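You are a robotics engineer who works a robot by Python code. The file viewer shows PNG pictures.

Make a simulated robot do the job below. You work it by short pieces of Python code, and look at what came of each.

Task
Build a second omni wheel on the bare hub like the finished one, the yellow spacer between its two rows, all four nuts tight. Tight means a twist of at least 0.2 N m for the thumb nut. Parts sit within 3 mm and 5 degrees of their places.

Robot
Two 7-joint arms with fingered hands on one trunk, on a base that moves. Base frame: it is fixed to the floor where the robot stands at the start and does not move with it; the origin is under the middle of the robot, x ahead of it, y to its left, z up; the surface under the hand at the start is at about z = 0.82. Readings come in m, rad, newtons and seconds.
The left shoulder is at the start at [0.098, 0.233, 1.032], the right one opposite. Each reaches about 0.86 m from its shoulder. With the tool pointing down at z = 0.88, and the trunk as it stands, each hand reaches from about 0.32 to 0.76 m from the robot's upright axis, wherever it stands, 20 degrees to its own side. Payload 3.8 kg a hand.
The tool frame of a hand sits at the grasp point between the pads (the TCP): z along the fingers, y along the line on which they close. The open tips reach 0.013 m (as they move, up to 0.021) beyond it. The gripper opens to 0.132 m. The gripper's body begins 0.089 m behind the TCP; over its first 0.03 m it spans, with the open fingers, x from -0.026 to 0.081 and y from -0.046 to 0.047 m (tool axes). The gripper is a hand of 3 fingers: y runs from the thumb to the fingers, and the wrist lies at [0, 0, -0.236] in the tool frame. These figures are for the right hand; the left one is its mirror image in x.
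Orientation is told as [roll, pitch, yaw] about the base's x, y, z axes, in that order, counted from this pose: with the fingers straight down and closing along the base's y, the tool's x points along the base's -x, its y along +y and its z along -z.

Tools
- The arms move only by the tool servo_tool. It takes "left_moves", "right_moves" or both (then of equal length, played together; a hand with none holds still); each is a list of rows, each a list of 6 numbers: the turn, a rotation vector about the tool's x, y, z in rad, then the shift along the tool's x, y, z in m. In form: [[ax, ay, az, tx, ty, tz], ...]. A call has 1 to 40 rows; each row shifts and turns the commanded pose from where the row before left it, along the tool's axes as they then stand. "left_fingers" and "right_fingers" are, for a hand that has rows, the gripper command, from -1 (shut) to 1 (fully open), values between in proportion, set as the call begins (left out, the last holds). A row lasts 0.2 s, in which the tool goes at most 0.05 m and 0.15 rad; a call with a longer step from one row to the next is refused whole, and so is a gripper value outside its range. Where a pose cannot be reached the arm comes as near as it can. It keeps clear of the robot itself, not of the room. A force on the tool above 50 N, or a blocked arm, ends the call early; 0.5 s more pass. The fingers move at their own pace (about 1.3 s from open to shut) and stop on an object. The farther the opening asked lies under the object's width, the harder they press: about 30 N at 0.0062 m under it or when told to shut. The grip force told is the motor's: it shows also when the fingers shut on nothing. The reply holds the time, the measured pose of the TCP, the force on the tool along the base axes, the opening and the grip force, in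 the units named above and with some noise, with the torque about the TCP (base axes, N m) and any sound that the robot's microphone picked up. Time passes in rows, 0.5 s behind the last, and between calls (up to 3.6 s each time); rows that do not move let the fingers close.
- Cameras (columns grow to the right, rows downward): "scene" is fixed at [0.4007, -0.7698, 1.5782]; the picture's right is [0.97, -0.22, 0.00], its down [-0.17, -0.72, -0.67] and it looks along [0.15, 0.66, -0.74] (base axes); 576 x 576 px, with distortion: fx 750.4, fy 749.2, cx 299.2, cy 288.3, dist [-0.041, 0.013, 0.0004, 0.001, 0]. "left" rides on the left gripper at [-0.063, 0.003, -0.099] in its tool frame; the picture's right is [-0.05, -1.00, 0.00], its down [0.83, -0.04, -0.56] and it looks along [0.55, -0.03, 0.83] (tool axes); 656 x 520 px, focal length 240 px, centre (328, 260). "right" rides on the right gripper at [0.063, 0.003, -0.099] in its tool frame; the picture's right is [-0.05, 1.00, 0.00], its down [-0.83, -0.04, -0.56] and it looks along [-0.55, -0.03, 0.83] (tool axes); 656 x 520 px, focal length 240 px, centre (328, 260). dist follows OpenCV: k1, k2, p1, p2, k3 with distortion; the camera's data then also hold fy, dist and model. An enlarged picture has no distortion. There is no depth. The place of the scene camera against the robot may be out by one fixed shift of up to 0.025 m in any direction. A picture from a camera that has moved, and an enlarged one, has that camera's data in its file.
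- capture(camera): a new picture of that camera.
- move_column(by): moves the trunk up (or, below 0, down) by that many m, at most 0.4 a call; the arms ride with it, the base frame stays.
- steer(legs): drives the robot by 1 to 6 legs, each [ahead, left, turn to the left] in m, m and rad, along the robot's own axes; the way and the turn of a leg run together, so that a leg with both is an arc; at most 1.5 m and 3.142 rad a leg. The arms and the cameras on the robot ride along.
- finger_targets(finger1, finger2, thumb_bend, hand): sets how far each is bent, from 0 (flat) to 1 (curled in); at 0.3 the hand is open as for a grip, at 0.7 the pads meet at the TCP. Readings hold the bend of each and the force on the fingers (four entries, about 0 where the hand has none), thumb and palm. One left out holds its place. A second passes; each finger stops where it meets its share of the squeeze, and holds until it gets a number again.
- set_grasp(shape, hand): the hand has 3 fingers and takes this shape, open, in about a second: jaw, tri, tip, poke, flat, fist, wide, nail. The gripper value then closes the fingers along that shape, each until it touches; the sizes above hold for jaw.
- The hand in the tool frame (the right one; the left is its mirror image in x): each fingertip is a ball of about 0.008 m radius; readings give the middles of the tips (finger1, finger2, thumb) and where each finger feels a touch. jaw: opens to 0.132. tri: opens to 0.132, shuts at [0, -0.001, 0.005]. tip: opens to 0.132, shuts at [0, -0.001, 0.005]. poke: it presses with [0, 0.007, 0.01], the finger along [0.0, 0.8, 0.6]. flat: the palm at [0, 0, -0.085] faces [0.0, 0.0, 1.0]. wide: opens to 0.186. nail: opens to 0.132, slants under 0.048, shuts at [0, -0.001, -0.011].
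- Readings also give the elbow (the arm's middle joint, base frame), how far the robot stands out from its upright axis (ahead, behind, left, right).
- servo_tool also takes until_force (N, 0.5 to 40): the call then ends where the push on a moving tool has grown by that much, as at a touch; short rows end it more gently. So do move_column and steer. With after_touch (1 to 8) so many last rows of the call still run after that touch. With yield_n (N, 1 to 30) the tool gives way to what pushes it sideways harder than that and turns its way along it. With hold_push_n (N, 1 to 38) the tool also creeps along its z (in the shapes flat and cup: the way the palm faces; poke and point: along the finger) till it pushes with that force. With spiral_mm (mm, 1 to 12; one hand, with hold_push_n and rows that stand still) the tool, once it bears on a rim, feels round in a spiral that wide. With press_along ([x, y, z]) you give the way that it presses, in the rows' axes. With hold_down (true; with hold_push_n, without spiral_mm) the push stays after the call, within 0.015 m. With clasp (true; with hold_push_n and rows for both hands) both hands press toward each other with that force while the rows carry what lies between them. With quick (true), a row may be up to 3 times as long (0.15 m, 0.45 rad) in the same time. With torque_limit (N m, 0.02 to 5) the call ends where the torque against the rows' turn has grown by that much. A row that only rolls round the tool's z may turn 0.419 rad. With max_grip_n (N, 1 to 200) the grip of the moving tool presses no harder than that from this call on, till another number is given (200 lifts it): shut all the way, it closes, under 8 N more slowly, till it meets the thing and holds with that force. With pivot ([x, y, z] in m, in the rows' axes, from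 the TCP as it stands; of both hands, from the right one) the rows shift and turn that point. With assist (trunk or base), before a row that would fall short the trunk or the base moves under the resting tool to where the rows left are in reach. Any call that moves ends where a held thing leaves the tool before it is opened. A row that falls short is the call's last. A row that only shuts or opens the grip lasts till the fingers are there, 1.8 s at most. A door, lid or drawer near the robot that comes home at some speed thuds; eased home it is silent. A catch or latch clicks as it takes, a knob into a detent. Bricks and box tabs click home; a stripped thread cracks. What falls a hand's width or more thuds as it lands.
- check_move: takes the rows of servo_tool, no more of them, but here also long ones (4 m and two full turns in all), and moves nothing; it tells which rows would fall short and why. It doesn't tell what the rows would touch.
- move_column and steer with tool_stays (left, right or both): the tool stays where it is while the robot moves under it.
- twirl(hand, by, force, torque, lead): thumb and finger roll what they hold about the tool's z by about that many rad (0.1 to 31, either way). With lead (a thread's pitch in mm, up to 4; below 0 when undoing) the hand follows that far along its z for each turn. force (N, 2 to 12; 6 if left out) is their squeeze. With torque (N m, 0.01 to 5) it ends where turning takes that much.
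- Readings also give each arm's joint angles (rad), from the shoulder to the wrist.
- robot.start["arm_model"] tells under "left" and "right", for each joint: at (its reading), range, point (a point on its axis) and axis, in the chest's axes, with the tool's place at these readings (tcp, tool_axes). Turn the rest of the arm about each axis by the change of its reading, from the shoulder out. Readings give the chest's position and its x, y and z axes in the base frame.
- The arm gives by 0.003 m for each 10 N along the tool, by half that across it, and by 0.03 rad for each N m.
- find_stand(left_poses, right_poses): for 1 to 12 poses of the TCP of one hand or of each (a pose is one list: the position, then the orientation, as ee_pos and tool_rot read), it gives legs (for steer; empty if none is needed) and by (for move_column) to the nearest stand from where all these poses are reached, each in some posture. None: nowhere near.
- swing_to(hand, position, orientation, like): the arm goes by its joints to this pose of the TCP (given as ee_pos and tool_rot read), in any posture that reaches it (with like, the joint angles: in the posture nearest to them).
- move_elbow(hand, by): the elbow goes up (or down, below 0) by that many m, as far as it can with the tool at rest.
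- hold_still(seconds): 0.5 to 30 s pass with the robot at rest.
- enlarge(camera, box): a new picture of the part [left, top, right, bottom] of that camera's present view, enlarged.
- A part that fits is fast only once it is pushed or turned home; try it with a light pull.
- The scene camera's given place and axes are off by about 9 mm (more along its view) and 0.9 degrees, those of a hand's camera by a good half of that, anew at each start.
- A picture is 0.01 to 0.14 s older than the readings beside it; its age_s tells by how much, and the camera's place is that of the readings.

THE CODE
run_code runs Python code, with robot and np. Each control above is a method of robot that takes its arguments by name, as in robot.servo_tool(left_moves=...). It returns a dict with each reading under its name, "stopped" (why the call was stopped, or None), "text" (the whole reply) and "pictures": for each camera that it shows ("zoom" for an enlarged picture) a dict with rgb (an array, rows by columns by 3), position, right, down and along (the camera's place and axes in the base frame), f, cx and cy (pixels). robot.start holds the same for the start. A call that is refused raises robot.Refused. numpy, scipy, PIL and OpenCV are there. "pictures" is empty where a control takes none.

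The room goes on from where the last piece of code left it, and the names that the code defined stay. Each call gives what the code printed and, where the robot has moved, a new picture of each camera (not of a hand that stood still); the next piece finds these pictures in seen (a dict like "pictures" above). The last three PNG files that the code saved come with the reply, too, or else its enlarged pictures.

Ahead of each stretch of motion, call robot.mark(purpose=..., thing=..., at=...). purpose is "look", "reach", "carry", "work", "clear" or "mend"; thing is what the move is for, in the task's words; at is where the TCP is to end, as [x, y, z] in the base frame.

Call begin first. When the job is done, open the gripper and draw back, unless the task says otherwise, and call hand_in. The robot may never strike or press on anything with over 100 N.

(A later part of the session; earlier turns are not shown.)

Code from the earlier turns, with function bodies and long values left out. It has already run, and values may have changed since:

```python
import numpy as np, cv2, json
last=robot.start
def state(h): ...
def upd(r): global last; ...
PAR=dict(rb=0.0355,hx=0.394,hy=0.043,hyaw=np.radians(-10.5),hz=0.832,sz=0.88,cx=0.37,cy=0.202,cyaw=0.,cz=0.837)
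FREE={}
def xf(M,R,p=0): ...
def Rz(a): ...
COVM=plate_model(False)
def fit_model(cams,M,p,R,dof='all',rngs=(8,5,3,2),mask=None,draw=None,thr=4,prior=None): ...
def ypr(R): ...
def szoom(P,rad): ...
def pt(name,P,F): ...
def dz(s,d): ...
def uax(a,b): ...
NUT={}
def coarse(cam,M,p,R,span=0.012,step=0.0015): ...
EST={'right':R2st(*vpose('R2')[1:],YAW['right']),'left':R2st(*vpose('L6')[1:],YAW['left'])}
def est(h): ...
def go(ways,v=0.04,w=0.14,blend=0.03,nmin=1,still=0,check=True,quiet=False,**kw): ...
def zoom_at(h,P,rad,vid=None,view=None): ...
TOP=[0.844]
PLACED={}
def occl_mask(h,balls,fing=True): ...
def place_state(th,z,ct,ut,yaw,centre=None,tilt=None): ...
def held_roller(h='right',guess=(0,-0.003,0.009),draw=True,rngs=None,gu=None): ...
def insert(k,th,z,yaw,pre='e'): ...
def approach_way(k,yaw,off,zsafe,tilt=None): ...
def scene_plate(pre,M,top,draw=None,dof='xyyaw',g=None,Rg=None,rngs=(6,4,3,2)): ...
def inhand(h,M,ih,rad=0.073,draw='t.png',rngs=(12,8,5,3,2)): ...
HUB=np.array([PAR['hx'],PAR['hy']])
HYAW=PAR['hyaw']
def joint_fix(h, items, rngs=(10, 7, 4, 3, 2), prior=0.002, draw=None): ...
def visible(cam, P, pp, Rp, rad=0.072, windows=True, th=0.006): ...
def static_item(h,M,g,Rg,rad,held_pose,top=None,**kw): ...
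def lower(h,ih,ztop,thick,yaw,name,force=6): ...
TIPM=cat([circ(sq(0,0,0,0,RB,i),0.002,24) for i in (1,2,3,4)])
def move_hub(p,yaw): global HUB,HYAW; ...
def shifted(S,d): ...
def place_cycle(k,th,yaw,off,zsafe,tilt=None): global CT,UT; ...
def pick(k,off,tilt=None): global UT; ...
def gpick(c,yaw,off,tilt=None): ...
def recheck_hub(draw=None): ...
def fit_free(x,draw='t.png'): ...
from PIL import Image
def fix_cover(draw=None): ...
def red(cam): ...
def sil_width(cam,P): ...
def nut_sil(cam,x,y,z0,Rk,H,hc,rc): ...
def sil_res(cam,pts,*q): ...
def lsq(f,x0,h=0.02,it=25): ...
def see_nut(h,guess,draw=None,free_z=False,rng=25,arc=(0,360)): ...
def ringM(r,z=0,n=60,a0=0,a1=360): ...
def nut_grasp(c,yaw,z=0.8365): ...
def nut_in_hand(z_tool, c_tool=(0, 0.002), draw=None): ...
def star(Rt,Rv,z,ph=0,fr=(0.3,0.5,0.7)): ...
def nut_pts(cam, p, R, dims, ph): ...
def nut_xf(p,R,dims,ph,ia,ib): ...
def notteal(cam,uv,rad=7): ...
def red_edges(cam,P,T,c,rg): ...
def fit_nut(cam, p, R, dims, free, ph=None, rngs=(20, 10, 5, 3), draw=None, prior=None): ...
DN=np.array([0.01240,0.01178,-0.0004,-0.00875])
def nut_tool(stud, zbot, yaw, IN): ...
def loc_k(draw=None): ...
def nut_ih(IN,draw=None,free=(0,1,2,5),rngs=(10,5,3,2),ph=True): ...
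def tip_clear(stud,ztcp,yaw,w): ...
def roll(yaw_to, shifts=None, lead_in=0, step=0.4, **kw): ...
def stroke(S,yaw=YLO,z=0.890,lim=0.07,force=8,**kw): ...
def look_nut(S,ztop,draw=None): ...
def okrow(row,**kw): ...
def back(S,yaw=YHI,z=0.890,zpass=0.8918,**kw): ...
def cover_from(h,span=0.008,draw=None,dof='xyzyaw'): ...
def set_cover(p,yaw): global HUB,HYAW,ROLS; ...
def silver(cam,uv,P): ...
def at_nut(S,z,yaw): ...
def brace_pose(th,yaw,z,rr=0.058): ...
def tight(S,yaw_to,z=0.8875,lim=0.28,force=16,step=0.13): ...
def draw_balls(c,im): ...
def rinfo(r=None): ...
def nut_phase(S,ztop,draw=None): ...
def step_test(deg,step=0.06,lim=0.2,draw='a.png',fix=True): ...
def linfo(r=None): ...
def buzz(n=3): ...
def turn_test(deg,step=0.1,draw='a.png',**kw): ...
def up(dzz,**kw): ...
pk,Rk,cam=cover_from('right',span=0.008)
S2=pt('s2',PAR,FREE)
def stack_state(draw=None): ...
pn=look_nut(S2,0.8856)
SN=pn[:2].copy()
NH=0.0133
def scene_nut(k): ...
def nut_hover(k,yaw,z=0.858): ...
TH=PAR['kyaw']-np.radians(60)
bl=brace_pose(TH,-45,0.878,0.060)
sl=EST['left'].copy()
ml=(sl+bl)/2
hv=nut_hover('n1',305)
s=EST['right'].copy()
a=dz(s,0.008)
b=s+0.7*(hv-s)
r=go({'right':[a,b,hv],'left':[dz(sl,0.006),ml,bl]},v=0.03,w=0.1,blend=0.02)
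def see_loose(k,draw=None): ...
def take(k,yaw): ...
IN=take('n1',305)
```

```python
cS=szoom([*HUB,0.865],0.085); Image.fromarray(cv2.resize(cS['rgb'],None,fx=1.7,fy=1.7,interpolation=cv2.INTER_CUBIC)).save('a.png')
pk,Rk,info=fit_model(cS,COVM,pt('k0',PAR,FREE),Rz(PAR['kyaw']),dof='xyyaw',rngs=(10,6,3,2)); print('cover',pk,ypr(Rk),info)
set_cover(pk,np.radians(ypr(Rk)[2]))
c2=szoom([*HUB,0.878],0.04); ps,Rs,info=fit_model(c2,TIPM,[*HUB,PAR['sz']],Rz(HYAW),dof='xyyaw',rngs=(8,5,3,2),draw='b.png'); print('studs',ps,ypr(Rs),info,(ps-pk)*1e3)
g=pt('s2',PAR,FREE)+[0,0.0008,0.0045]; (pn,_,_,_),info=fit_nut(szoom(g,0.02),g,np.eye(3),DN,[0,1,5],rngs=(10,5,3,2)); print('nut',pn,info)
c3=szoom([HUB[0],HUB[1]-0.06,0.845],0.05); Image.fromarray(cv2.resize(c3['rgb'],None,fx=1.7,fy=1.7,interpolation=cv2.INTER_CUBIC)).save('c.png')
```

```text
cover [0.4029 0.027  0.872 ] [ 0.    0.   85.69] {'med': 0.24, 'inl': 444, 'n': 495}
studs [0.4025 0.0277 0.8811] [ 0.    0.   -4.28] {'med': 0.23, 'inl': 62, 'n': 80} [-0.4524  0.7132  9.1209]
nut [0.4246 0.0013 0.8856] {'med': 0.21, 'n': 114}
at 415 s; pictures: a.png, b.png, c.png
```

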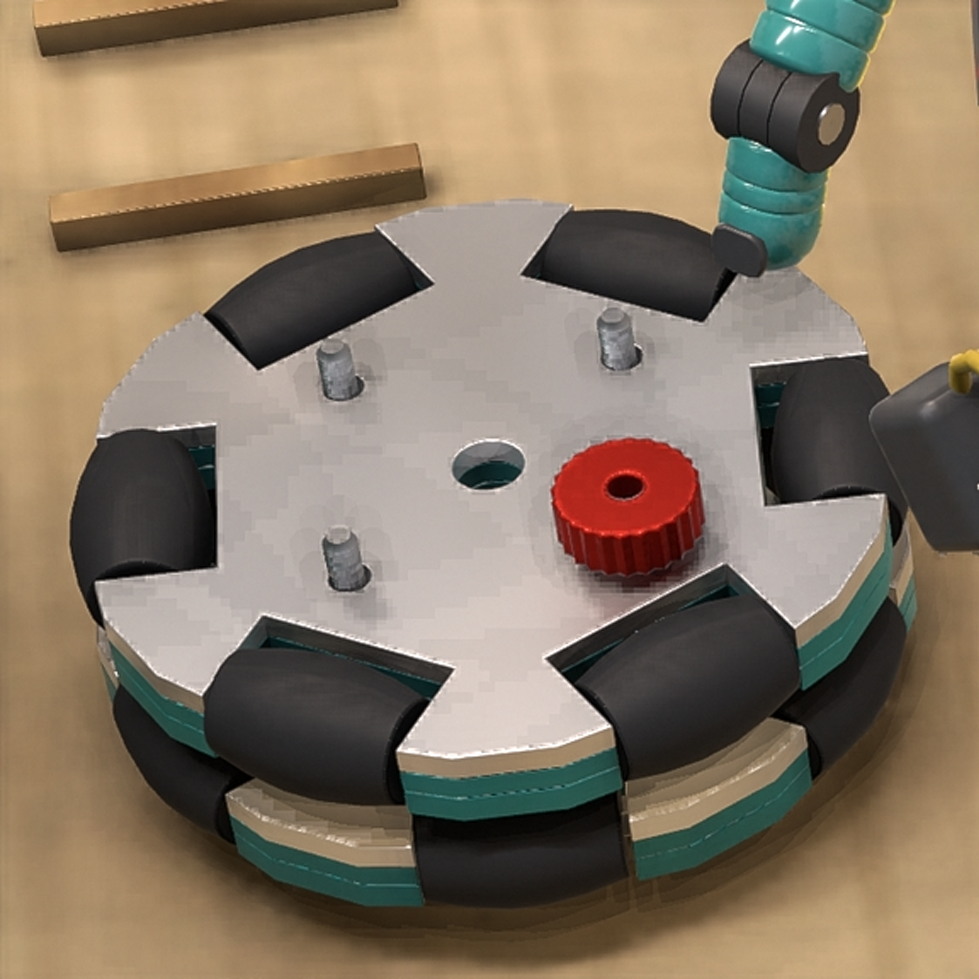

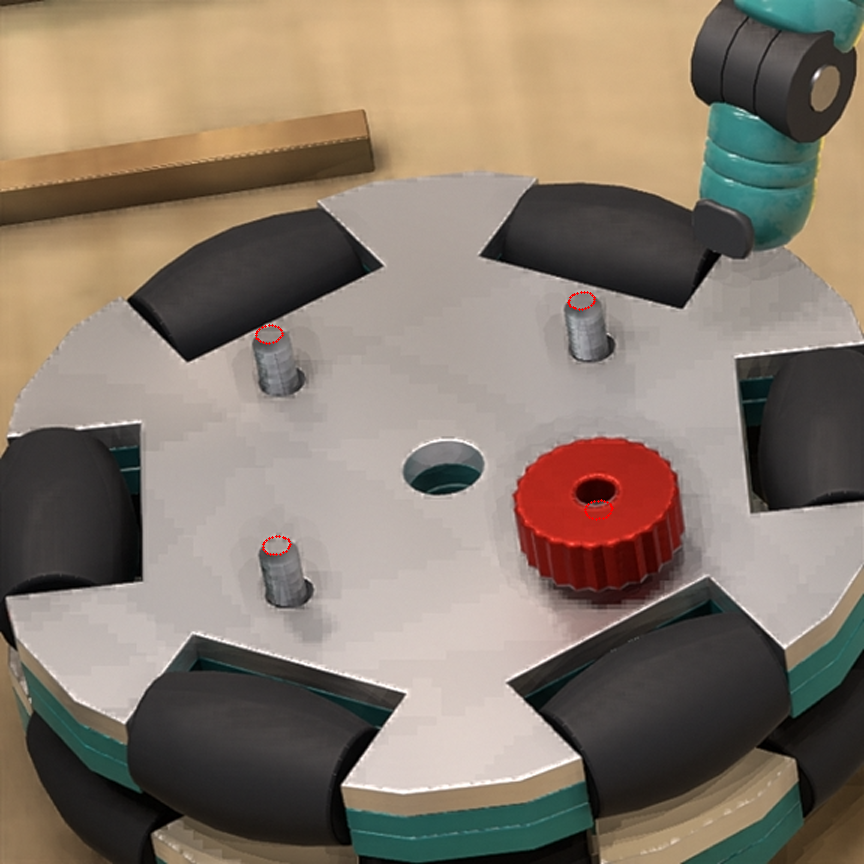

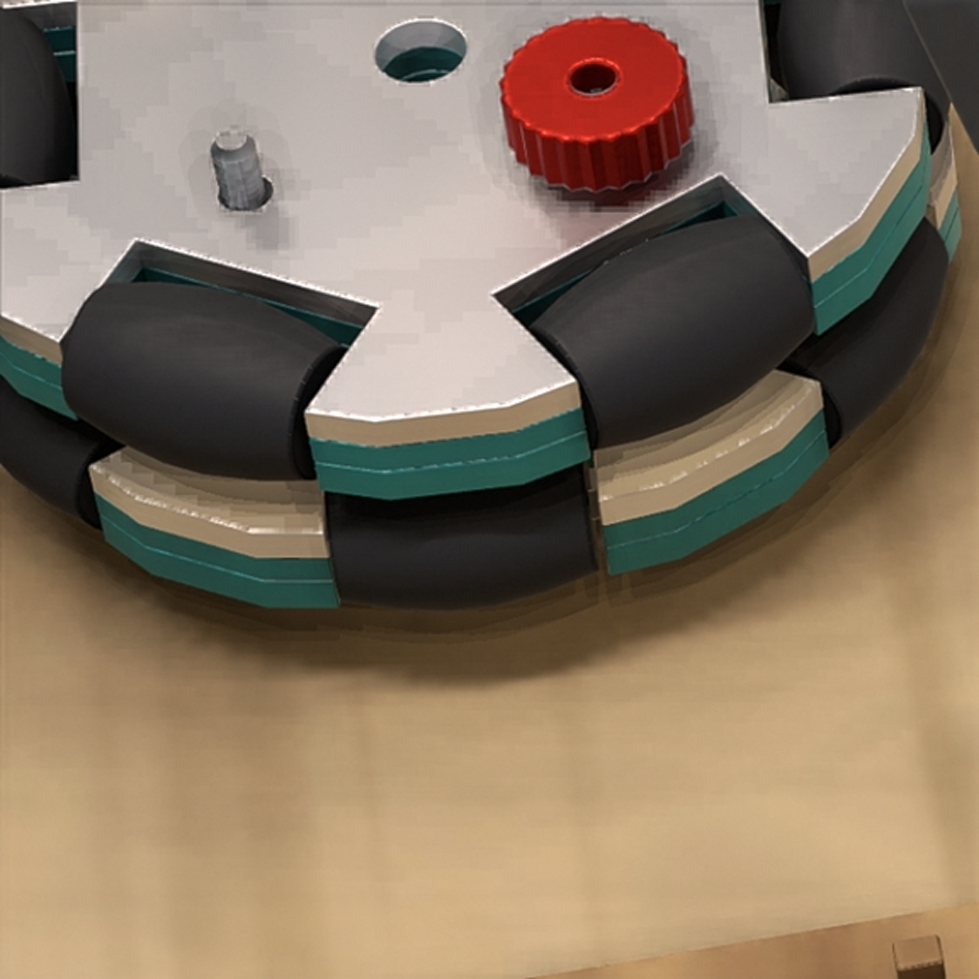

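```python
PAR['hx'],PAR['hy'],PAR['hyaw']=pk[0]-0.00052,pk[1]+0.00052,np.radians(-4.28); HUB=np.array([PAR['hx'],PAR['hy']]); HYAW=PAR['hyaw']
NUT.pop('n1',None); ON={2:0.8855}
def balls_now(held=None,top=None):
    B=[]; top=top or TOP[0]
    for i in (1,2,3,4):
        c=pt('s%d'%i,PAR,FREE)
        for z in np.arange(top+0.004,c[2]+0.001,0.003): B.append((np.array([c[0],c[1],z]),0.0035))
        if i in ON: B+=[(np.array([c[0]+0.006*np.cos(a),c[1]+0.006*np.sin(a),ON[i]-0.005]),0.009) for a in np.arange(6)*np.pi/3]
    for x in PLACED.values():
        if x[2]>top-0.01: B+=[(x[:3]+uax(x[3],0)*s,0.013) for s in (-0.008,0,0.008)]
    return B
def carry(i,yaw,IN,name):
    S=pt('s%d'%i,PAR,FREE); hov=nut_tool(S,S[2]+0.004,yaw,IN)
    s=EST['right'].copy(); a=dz(s,0.045); b=s+0.35*(hov-s); b[2]=0.912; b[3]=s[3]+0.2*(hov-s)[3]; c=s+0.93*(hov-s); c[2]=0.912; c[3:]=hov[3:]; c[3]-=0.03
    robot.mark(purpose='carry',thing=name,at=list(dz(hov,-0.008)[:3]))
    r=go({'right':[a,b,c,hov]},v=0.035,w=0.12,blend=0.025); rinfo()
    cam=loc_k('a.png'); IN=nut_ih(IN,'b.png'); p,R=est('right'); e=(p+R@IN[0]-S); print('nut axis off mm',e*1e3); return S,IN
S4,IN=carry(4,350,IN,'second thumb nut')
```

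```text
right pos [0.3794 0.0509 0.9015] yaw/tx/ty [349.86   0.46  -0.11] F [-0.1, -0.5, -0.3] T [-0.02, -0.02, 0.01] w 0.0166 grip 7.5 stop None
z 0.9015 F [-0.1, -0.5, -0.3] T [-0.02, -0.02, 0.01] w 0.0166 grip 7.5 ff [3.8, 3.6, 0.0, 0.0, 7.0, 0.0] tips [[0.0126, 0.0157, 0.0049], [-0.0126, 0.0158, 0.006], [-0.0001, -0.0167, 0.0045]] right_touch: [[0.0081, 0.0108, 0.0048], [-0.0067, 0.012, 0.0051], [0.0015, -0.0104, 0.0037]] L [-0.4, -0.1, -1.3]
right sees plate off by mm [ 0.72 -0.57 -0.65] yaw 0.13 {'med': 0.24, 'inl': 209, 'n': 232}
nut in tool [0.18 2.21 1.47] world [0.3793 0.0539 0.8997] tilt [-0.18  0.13] {'med': 0.28, 'n': 74}
nut axis off mm [-0.9138  0.6491 18.5782]
at 417 s; pictures: scene, right, a.png, b.png
```

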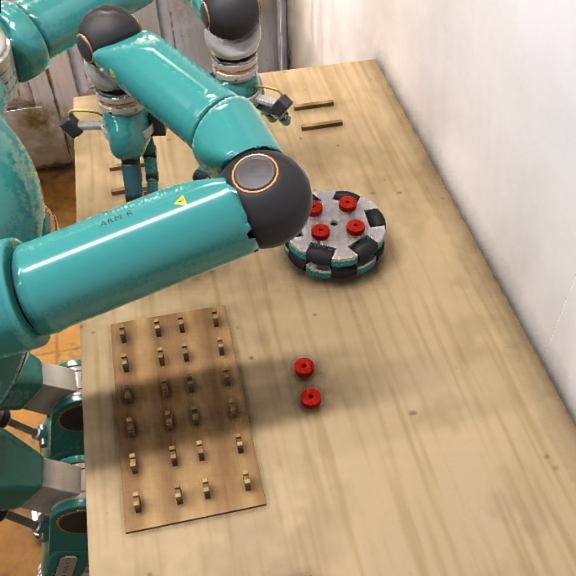

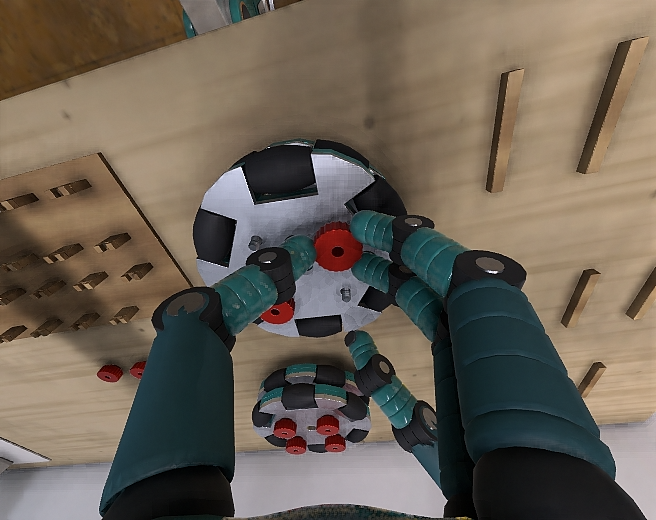

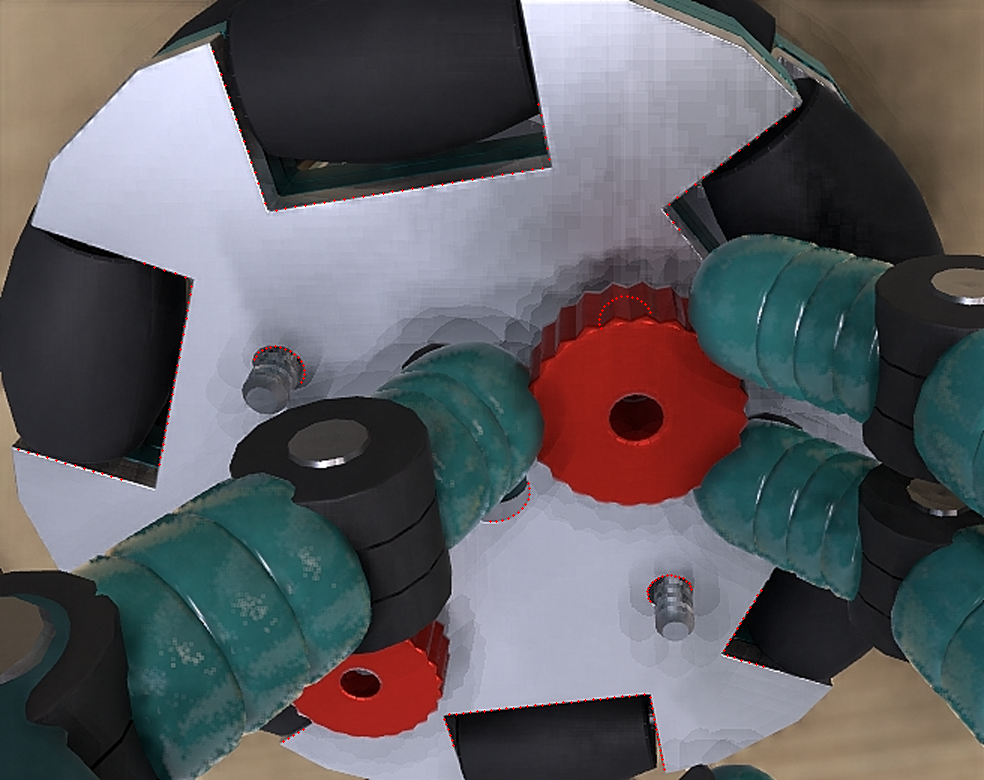

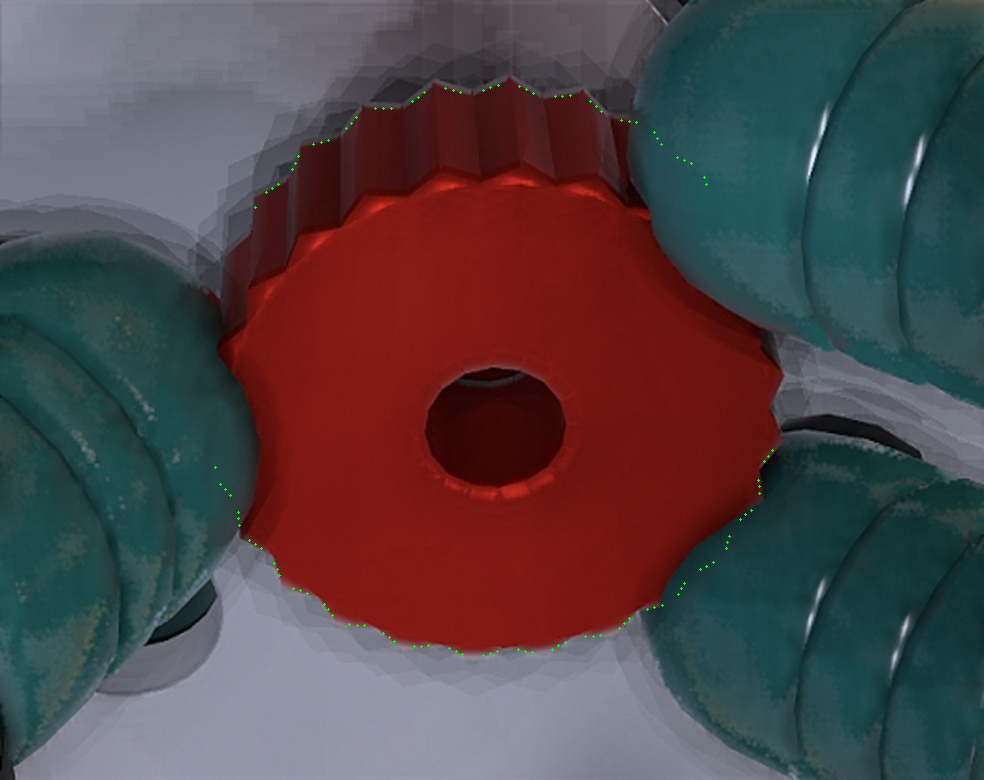

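```python
def set_on(S,yaw,IN):
    t1=nut_tool(S,S[2]+0.0012,yaw,IN); t2=nut_tool(S,S[2]-0.0048,yaw,IN)
    r=go({'right':[t1,t2]},v=0.0015,w=0.02,blend=0.0003,until_force=2.5); rinfo()
    cam=loc_k(); IN=nut_ih(IN,'a.png'); p,R=est('right'); e=(p+R@IN[0]-S); print('nut top off mm',e*1e3); return IN
IN=set_on(S4,350,IN)
for k in range(2):
    r=upd(robot.hold_still(seconds=0.5+0.011*k)); print('   R',r['right_contact_force'],r['right_mean force'],r['right_wrist_torque'],r['right_finger forces'])
print([l for l in last['text'].split('\n') if 'allow' in l])
```

```text
right pos [0.381  0.0519 0.8905] yaw/tx/ty [350.26  -0.23   0.  ] F [-0.6, 1.0, -0.1] T [0.01, 0.01, 0.02] w 0.0166 grip 8.3 stop stopped in row 10 (right hand): the force on the tool changed by as much as was asked; the commanded pose now lies on the row's line, as far along as the tool got
z 0.8905 F [-0.6, 1.0, -0.1] T [0.01, 0.01, 0.02] w 0.0166 grip 8.3 ff [4.3, 3.9, 0.0, 0.0, 6.7, 0.0] tips [[0.0126, 0.0157, 0.0049], [-0.0126, 0.0158, 0.006], [-0.0001, -0.0167, 0.0045]] right_touch: [[0.0081, 0.0122, 0.0056], [-0.0076, 0.0122, 0.0056], [0.0013, -0.0095, 0.0042]] L [0.1, 0.7, -0.1]
right sees plate off by mm [ 0.46  0.37 -1.04] yaw 0.11 {'med': 0.21, 'inl': 207, 'n': 231}
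nut in tool [0.31 2.3  1.5 ] world [0.3801 0.0534 0.89  ] tilt [ 0.22 -0.32] {'med': 0.34, 'n': 73}
nut top off mm [-0.1468  0.1259  8.9249]
   R [-0.6, 1.3, 0.2] [-0.49, 0.95, -0.52] [0.01, 0.02, 0.01] [4.3, 3.6, 0.1, 0.1, 6.8, 0.0]
   R [-1.3, 0.5, 0.4] [-0.87, 1.39, 0.0] [0.04, -0.02, 0.0] [4.4, 3.7, 0.0, 0.0, 6.7, 0.0]
[]
at 421 s; pictures: scene, right, a.png
```

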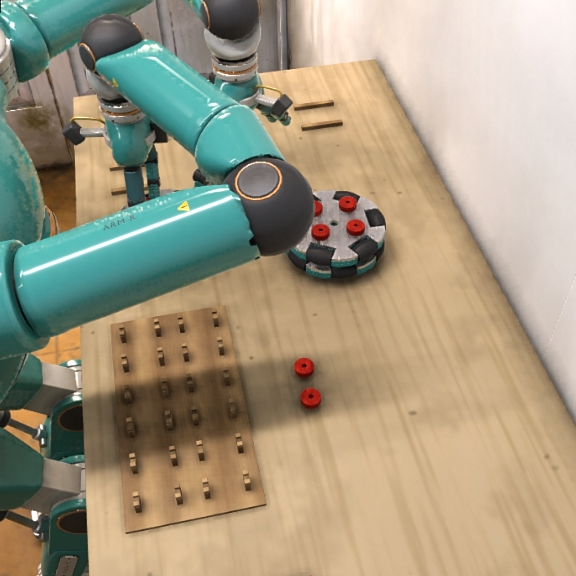

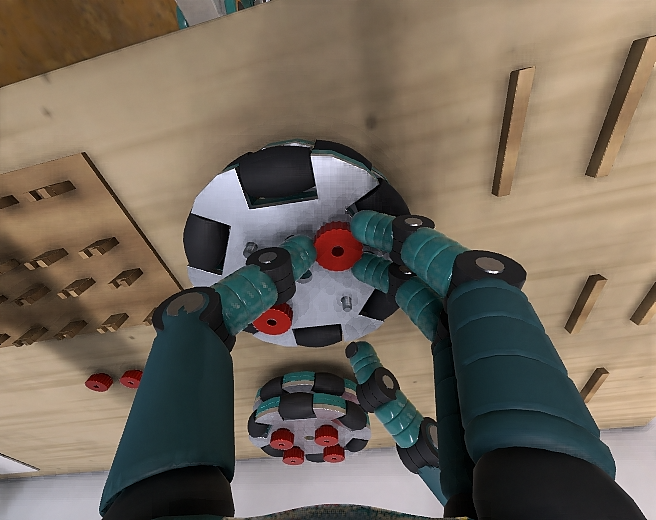

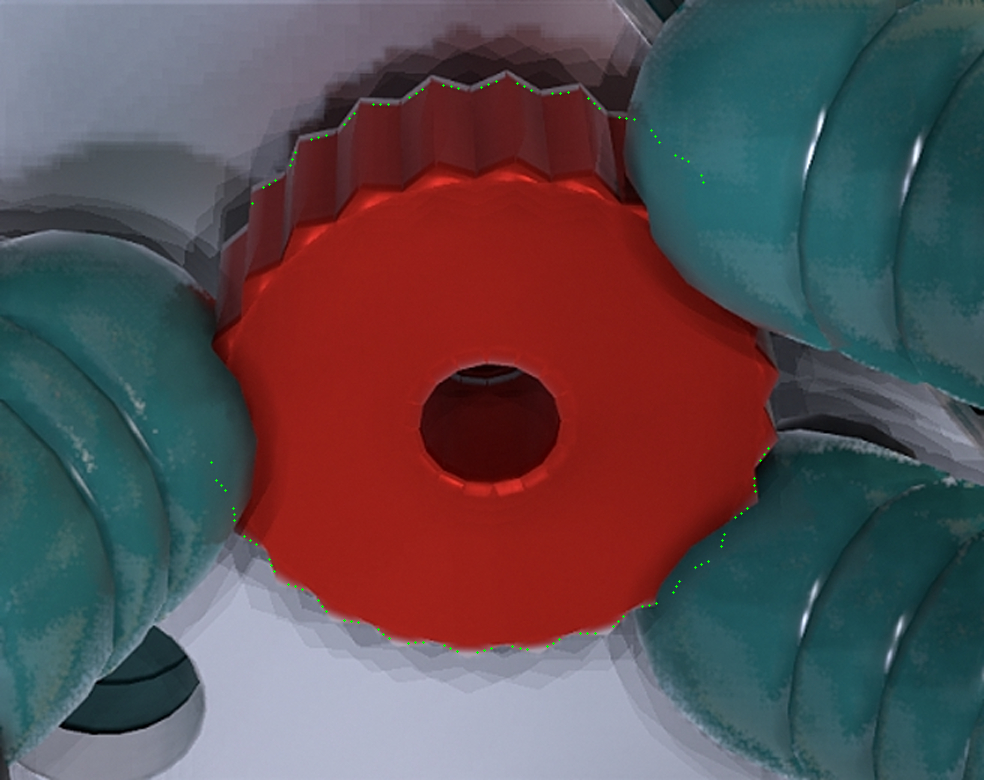

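```python
PV=np.array([0.0001,0.0021,0.0])
def relock(draw=None):
    g=pt('k0',PAR,FREE); Rg=Rz(PAR['kyaw']); cam=zoom_at('right',g,0.07); mk=occl_mask('right',balls_now()); P=xf(COVM,Rg,g)[0]; ok=mk(cam,None,P); Mv=(COVM[0][ok],COVM[1][ok])
    best=None
    for dy in (0,-2,2):
        Rq=Rz(PAR['kyaw']+np.radians(dy)); p,R,info=fit_model(cam,Mv,coarse(cam,Mv,g,Rq,0.004,0.0008),Rq,dof='xyzyaw',rngs=(10,7,5,3,2),draw=draw)
        if best is None or info['inl']>best[2]['inl']: best=(p,R,info)
        if info['med']<0.35 and info['inl']>0.75*info['n']: break
    p,R,info=best; print('  wheel off mm',((p-g)*1e3).round(1),'yaw',round(ypr(R)[2],1),info)
    if not(info['med']<0.6 and info['inl']>80): raise RuntimeError('bad cover fit')
    m=g+0.5*(p-g); set_cover(m,np.radians(ypr(R)[2])); EST['right'][:2]+=(m-p)[:2]; EST['right'][2]+=0.872-p[2]
def yaw_range(m=0.13):
    j=last['right_joint angles'][6]; y=EST['right'][3]; return np.degrees(y-(3.337-m-j)),np.degrees(y+(j+2.946-m))
def nut_top(i,guess,draw=None):
    S=pt('s%d'%i,PAR,FREE); p,R=est('right'); g=np.array([S[0],S[1],guess]); cam=zoom_at('right',g,0.02)
    (pn,Rn,_,ph_),info=fit_nut(cam,g,np.eye(3),DN,[0,1,2,5],rngs=(24,10,5,3,2),draw=draw)
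    print('  nut off mm',((pn-g)[:2]*1e3).round(2),'top',pn[2].round(4),'phase to hub',round(np.degrees(ph_-PAR['hyaw'])%15,1),'in tool',(R.T@(pn-p)*1e3).round(1),info); ON[i]=pn[2]; return pn
def sane(r):
    if r['stopped'] or r['right_width']<0.012 or abs(r['right_contact_force'][2])>4 or min(r['right_finger forces'][i] for i in (0,1,4))<1: rinfo(); raise RuntimeError('grip not normal')
print(yaw_range()); ON[4]=0.890
robot.mark(purpose='work',thing='second thumb nut',at=[*pt('s4',PAR,FREE)[:2],0.887])
z=EST['right'][2]
r=stroke(pt('s4',PAR,FREE),yaw=max(yaw_range()[0],15),z=z-0.0013); sane(r); relock(); pn=nut_top(4,0.8891,'a.png'); print(yaw_range())
```

```text
(np.float64(26.02328982184603), np.float64(371.11576982914085))
yaw 26.1 dt 3.4 F [-1.4, 1.6, 1.8] T [0.06, 0.02, 0.03] w 0.0159 ff [6.1, 4.7, 0.1, 0.0, 7.0, 0.0] L [0.3, -0.2, -0.2] | None | []
  wheel off mm [ 0.1  0.1 -0.2] yaw 85.8 {'med': 0.18, 'inl': 206, 'n': 224}
  nut off mm [-0.15  0.01] top 0.8891 phase to hub 10.4 in tool [0.4 2.4 1.2] {'med': 0.32, 'n': 70}
(np.float64(13.521861260890804), np.float64(358.6143412681857))
at 424 s; pictures: scene, right, a.png
```

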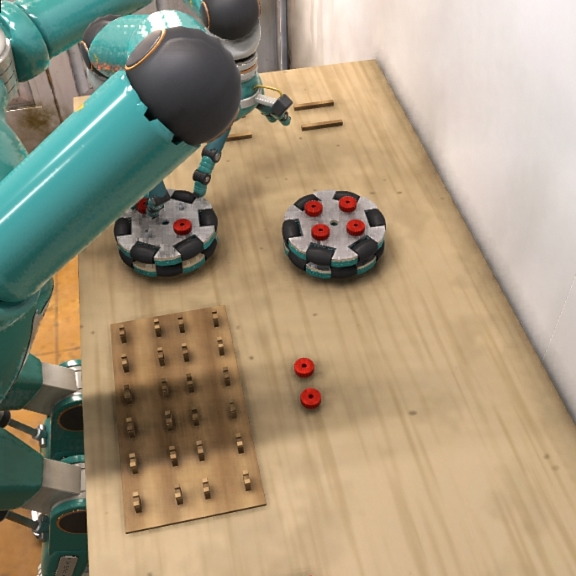

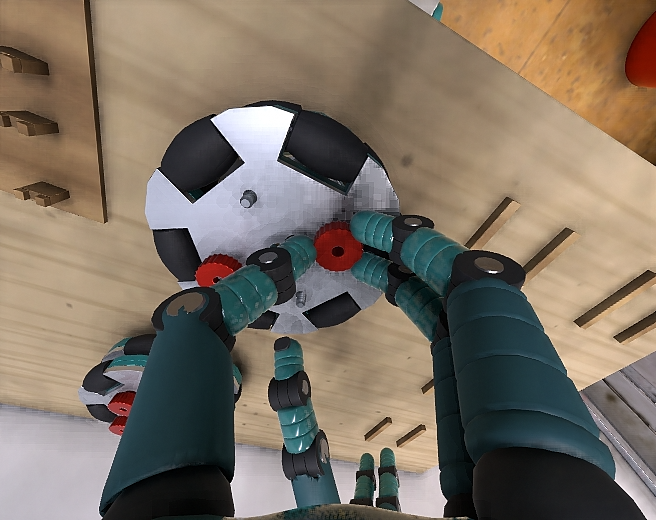

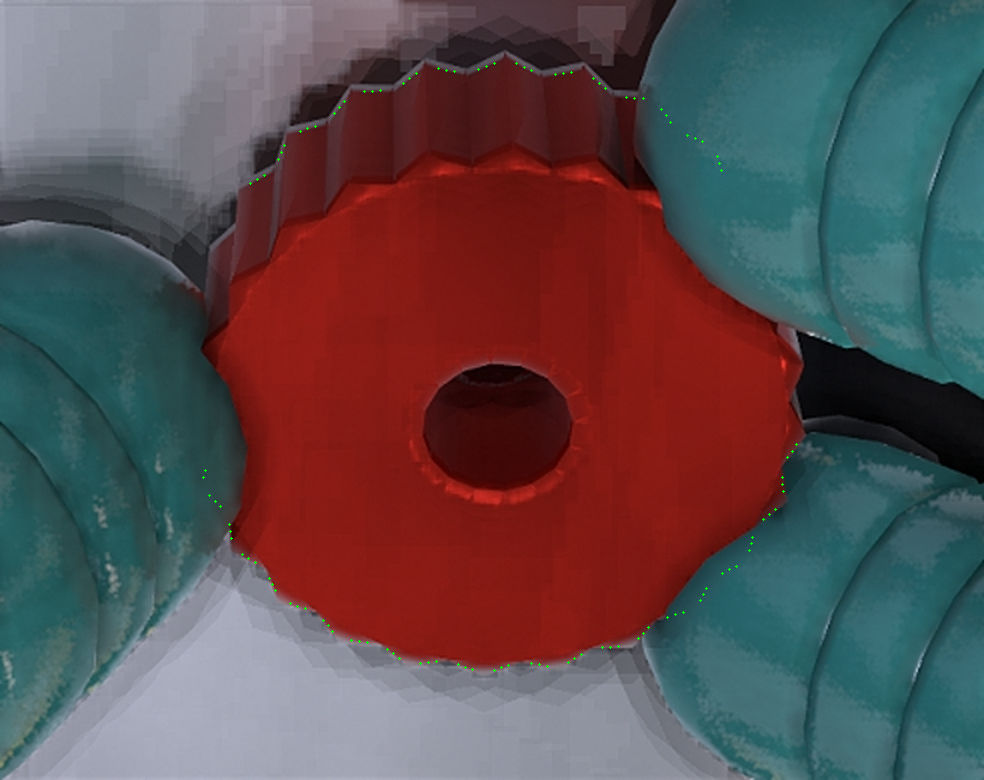

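```python
def cycle(i,top,yhi=357,ylo=24,depth=0.0018,zmin=0.8893,zpass=0.892,**kw):
    S=pt('s%d'%i,PAR,FREE); turn=(yhi-ylo)/360*0.001
    back(S,yaw=yhi,z=max(top+depth,zmin),zpass=zpass); relock(); S=pt('s%d'%i,PAR,FREE)
    r=stroke(S,yaw=ylo,z=max(top-turn+depth,zmin),**kw)
    if not r['stopped']: sane(r)
    relock(); pn=nut_top(i,top-turn,'a.png'); return r,pn[2]
top=pn[2]
for k in range(2):
    r,top=cycle(4,top)
    if r['stopped']: break
```

```text
yaw 357.2 dt 4.2 F [-0.3, -0.8, -0.2] T [0.0, -0.04, -0.03] w 0.0222 ff [0.0, 0.1, 0.0, 0.0, 0.1, 0.0] L [0.3, 0.0, -0.4] | None | []
  wheel off mm [0.5 0.3 0.4] yaw 85.8 {'med': 0.22, 'inl': 217, 'n': 242}
yaw 23.8 dt 4.7 F [1.5, 0.1, -2.4] T [0.01, -0.02, -0.03] w 0.0158 ff [4.2, 3.9, 0.0, 0.0, 7.1, 0.0] L [-0.1, 0.3, 0.0] | None | []
  wheel off mm [-0.1 -0.1 -0.2] yaw 85.6 {'med': 0.19, 'inl': 198, 'n': 219}
  nut off mm [-0.19 -0.07] top 0.8882 phase to hub 9.3 in tool [0.5 2.5 2.1] {'med': 0.34, 'n': 73}
yaw 357.3 dt 4.1 F [0.8, 0.4, 0.1] T [-0.02, -0.01, 0.01] w 0.0202 ff [0.2, 0.2, 0.1, 0.0, 0.1, 0.0] L [0.5, -0.1, 0.6] | None | []
  wheel off mm [-0.1  0.2 -0.9] yaw 85.7 {'med': 0.21, 'inl': 235, 'n': 245}
yaw 23.5 dt 4.1 F [-1.0, 1.9, 0.6] T [0.07, -0.01, 0.03] w 0.0164 ff [6.4, 5.2, 0.0, 0.0, 6.6, 0.0] L [0.0, -0.4, -1.2] | None | []
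  wheel off mm [-0.1  0.8 -0.3] yaw 85.7 {'med': 0.16, 'inl': 204, 'n': 220}
  nut off mm [-0.2  -0.07] top 0.8872 phase to hub 7.9 in tool [0.4 3.  2.7] {'med': 0.3, 'n': 73}
at 441 s; pictures: scene, a.png
```

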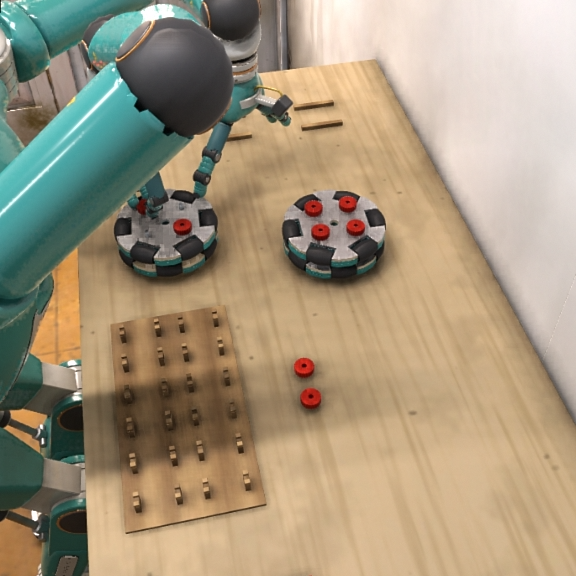

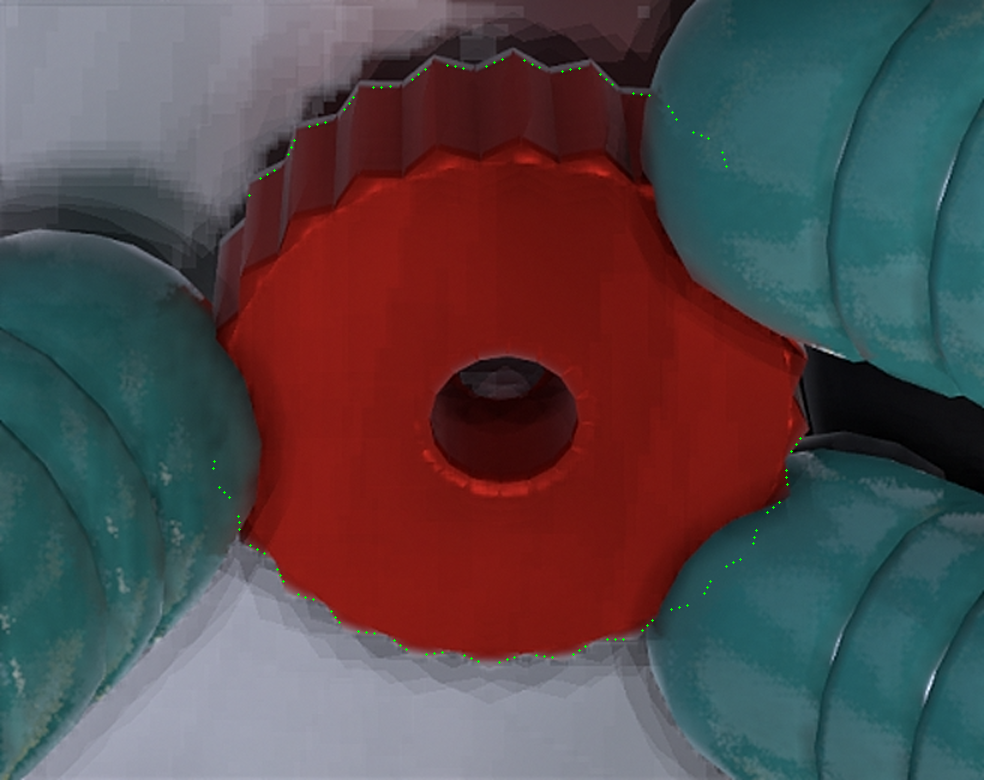

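```python
r,top=cycle(4,top,zmin=0.889,depth=0.0015)
S=pt('s4',PAR,FREE); ys=np.arange(60,330,10); print(ys)
for z,w in((0.8875,0.015),(0.888,0.015),(0.8875,0.022)): print(z,w,np.array([tip_clear(S,z,y,w) for y in ys]).round(1))
```

```text
yaw 357.3 dt 4.1 F [0.2, -0.1, 0.3] T [0.01, 0.03, 0.04] w 0.0208 ff [0.0, 0.1, 0.1, 0.0, 0.0, 0.0] L [0.1, -0.3, 0.5] | None | []
  wheel off mm [ 0.1 -0.2  0.4] yaw 85.8 {'med': 0.24, 'inl': 232, 'n': 243}
yaw 23.6 dt 4.0 F [1.7, -1.4, 0.5] T [0.01, 0.01, 0.02] w 0.015 ff [4.4, 3.7, 0.0, 0.1, 8.5, 0.0] L [-0.9, 0.5, 0.0] | None | []
  wheel off mm [ 0.2 -0.5  0.3] yaw 85.4 {'med': 0.19, 'inl': 195, 'n': 220}
  nut off mm [-0.24 -0.24] top 0.8864 phase to hub 6.4 in tool [0.3 2.  2.1] {'med': 0.32, 'n': 74}
[ 60  70  80  90 100 110 120 130 140 150 160 170 180 190 200 210 220 230 240 250 260 270 280 290 300 310 320]
0.8875 0.015 [-1.2 -0.7  0.2  1.   2.4  4.4  6.7  5.8  5.5  4.   2.3  1.1  0.3 -0.   0.   0.5  1.3  2.1  3.4  5.3  7.5  6.7  5.3  3.1  1.4  0.  -0.8]
0.888 0.015 [-0.7 -0.2  0.6  1.4  2.8  4.7  7.   6.1  5.9  4.4  2.8  1.5  0.8  0.4  0.5  0.9  1.7  2.5  3.8  5.6  7.8  7.1  5.6  3.5  1.8  0.5 -0.4]
0.8875 0.022 [-1.9 -1.2 -0.4  1.   3.1  5.6  4.3  3.6  3.9  3.   1.1 -0.2 -1.  -1.3 -1.2 -0.6  0.2  1.   2.7  4.9  5.9  4.5  4.2  3.7  1.4 -0.3 -1.5]
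at 450 s; pictures: scene, a.png
```

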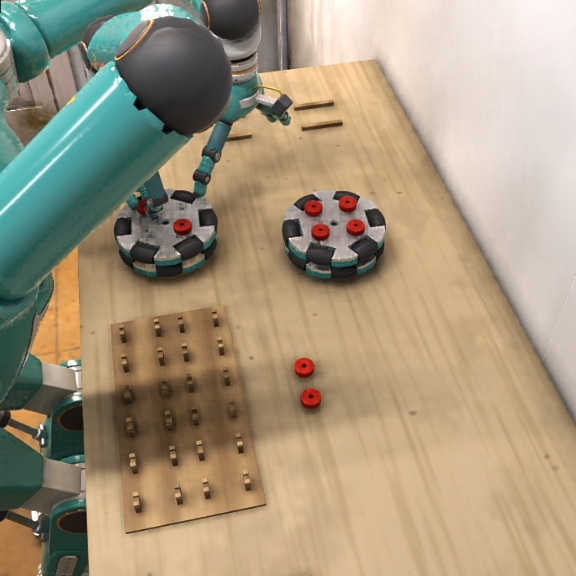

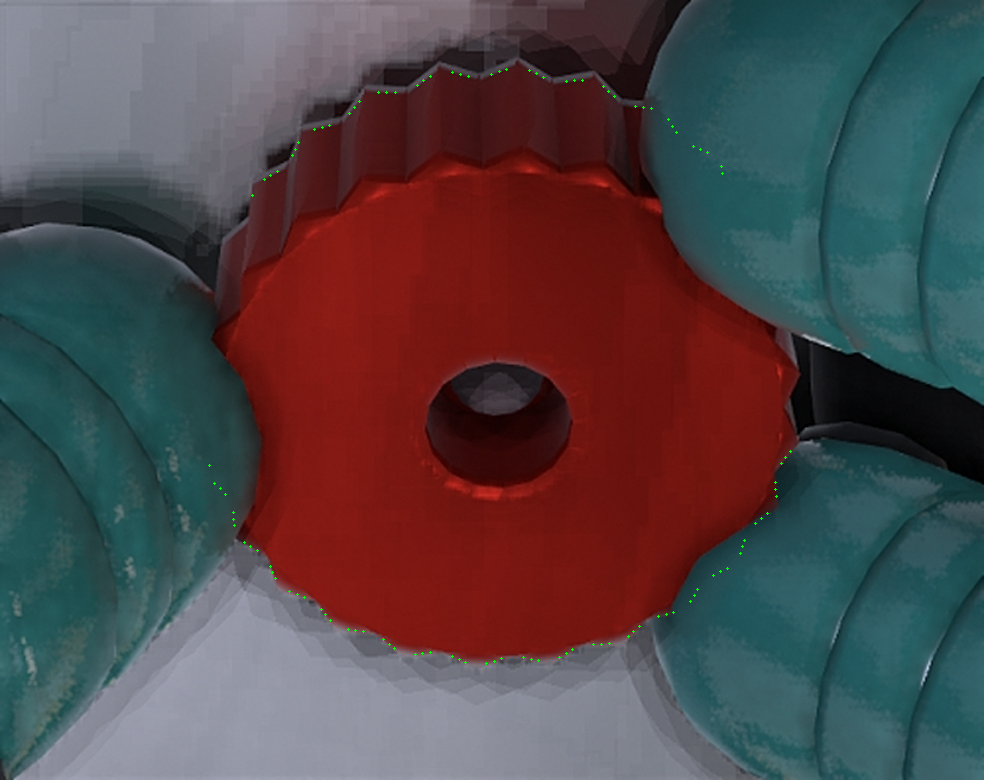

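```python
back(S,yaw=298,z=0.8878,zpass=0.8915); relock()
EST['left']=state('left'); TH=PAR['kyaw']-np.radians(60); t=brace_pose(TH,-45,0.8665,0.059)
robot.mark(purpose='work',thing='wheel, held steady',at=list(dz(t,-0.003)[:3]))
r=go({'left':[t]},v=0.005,w=0.05)
r=upd(robot.servo_tool(left_moves=[[0.]*6]*6,hold_push_n=5,hold_down=True)); linfo(); buzz(2)
```

```text
yaw 298.5 dt 4.3 F [0.6, 0.9, 0.4] T [0.02, 0.03, 0.0] w 0.0219 ff [0.0, 0.0, 0.0, 0.0, 0.1, 0.0] L [0.4, 0.4, -0.1] | None | []
  wheel off mm [ 0.8  0.1 -0.1] yaw 85.8 {'med': 0.3, 'inl': 155, 'n': 173}
left pos [0.5292 0.1251 0.8662] yaw/tx/ty [-44.86   0.06  -0.  ] F [1.0, -0.1, 1.9] T [-0.07, 0.1, -0.03] w 0.1846 grip 0.0 stop None
456.7 L z 0.8629 [2.4, 2.7, 5.7] [1.3, 1.72, 3.5] pad 0.1 None
457.2 L z 0.8627 [0.6, 1.9, 3.0] [1.74, 2.01, 4.55] pad 0.1 None
457.7 L z 0.8627 [2.9, 3.2, 6.1] [1.62, 2.51, 4.65] pad 0.1 None
at 458 s; pictures: scene, right, left, 1044_zoom.png
```

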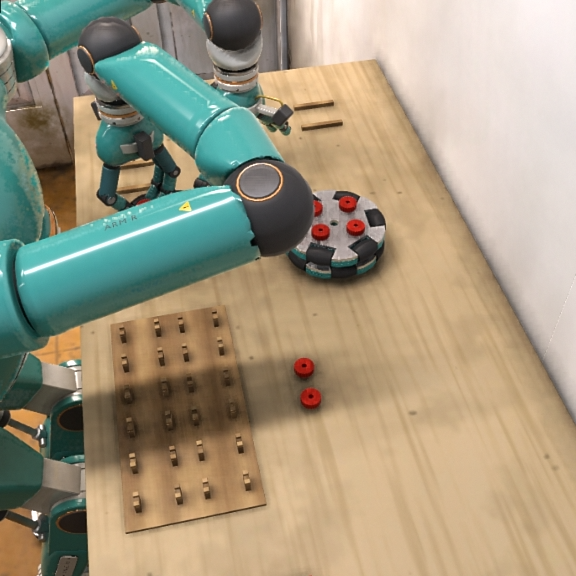

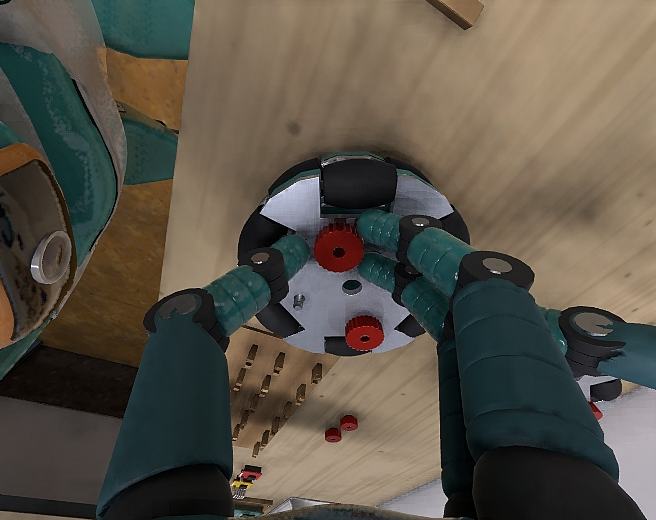

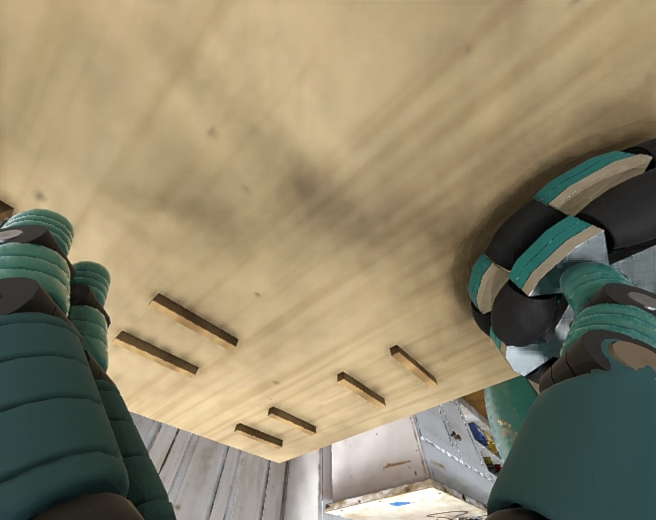

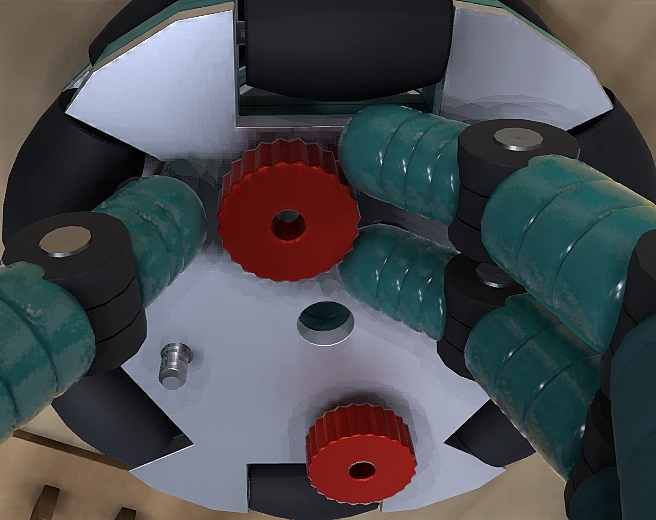

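```python
relock(); S=pt('s4',PAR,FREE); p,R=est('right'); e=np.array([S[0],S[1],0.8878])-(p+R@PV); print(e*1e3)
robot.mark(purpose='work',thing='second thumb nut',at=[S[0],S[1],0.8875])
r=upd(robot.servo_tool(right_moves=[[0,0,0,*map(float,R.T@e)],[0.]*6,[0.]*6],right_fingers=-1,max_grip_n=12)); EST['right'][:3]+=e; rinfo(); print(r.get('right_mean force'))
relock(); pn=nut_top(4,0.8864,'a.png')
```

```text
wheel off mm [ 0.2 -0.7 -0.5] yaw 85.8 {'med': 0.31, 'inl': 141, 'n': 173}
[ 0.9453 -0.6987 -0.6259]
z 0.894 F [1.5, 4.0, 11.0] T [-0.1, -0.01, 0.01] w 0.0046 grip 6.7 ff [0.5, 0.4, 0.0, 0.0, 0.2, 0.1] tips [[0.0119, 0.0118, 0.0052], [-0.0119, 0.0139, 0.0068], [-0.0002, -0.0149, 0.0045]] right_touch: [[0.0069, 0.0096, 0.0145], [-0.0092, 0.0104, 0.0093], -] L [0.6, 1.2, 3.0]
[-0.43, 3.38, 9.72]
  wheel off mm [ 0.7 -2.5 -5.7] yaw 85.7 {'med': 0.22, 'inl': 124, 'n': 140}
  nut off mm [0.02 0.55] top 0.8865 phase to hub 1.1 in tool [-1.9  1.9  7. ] {'med': 0.25, 'n': 56}
at 459 s; pictures: scene, right, a.png
```

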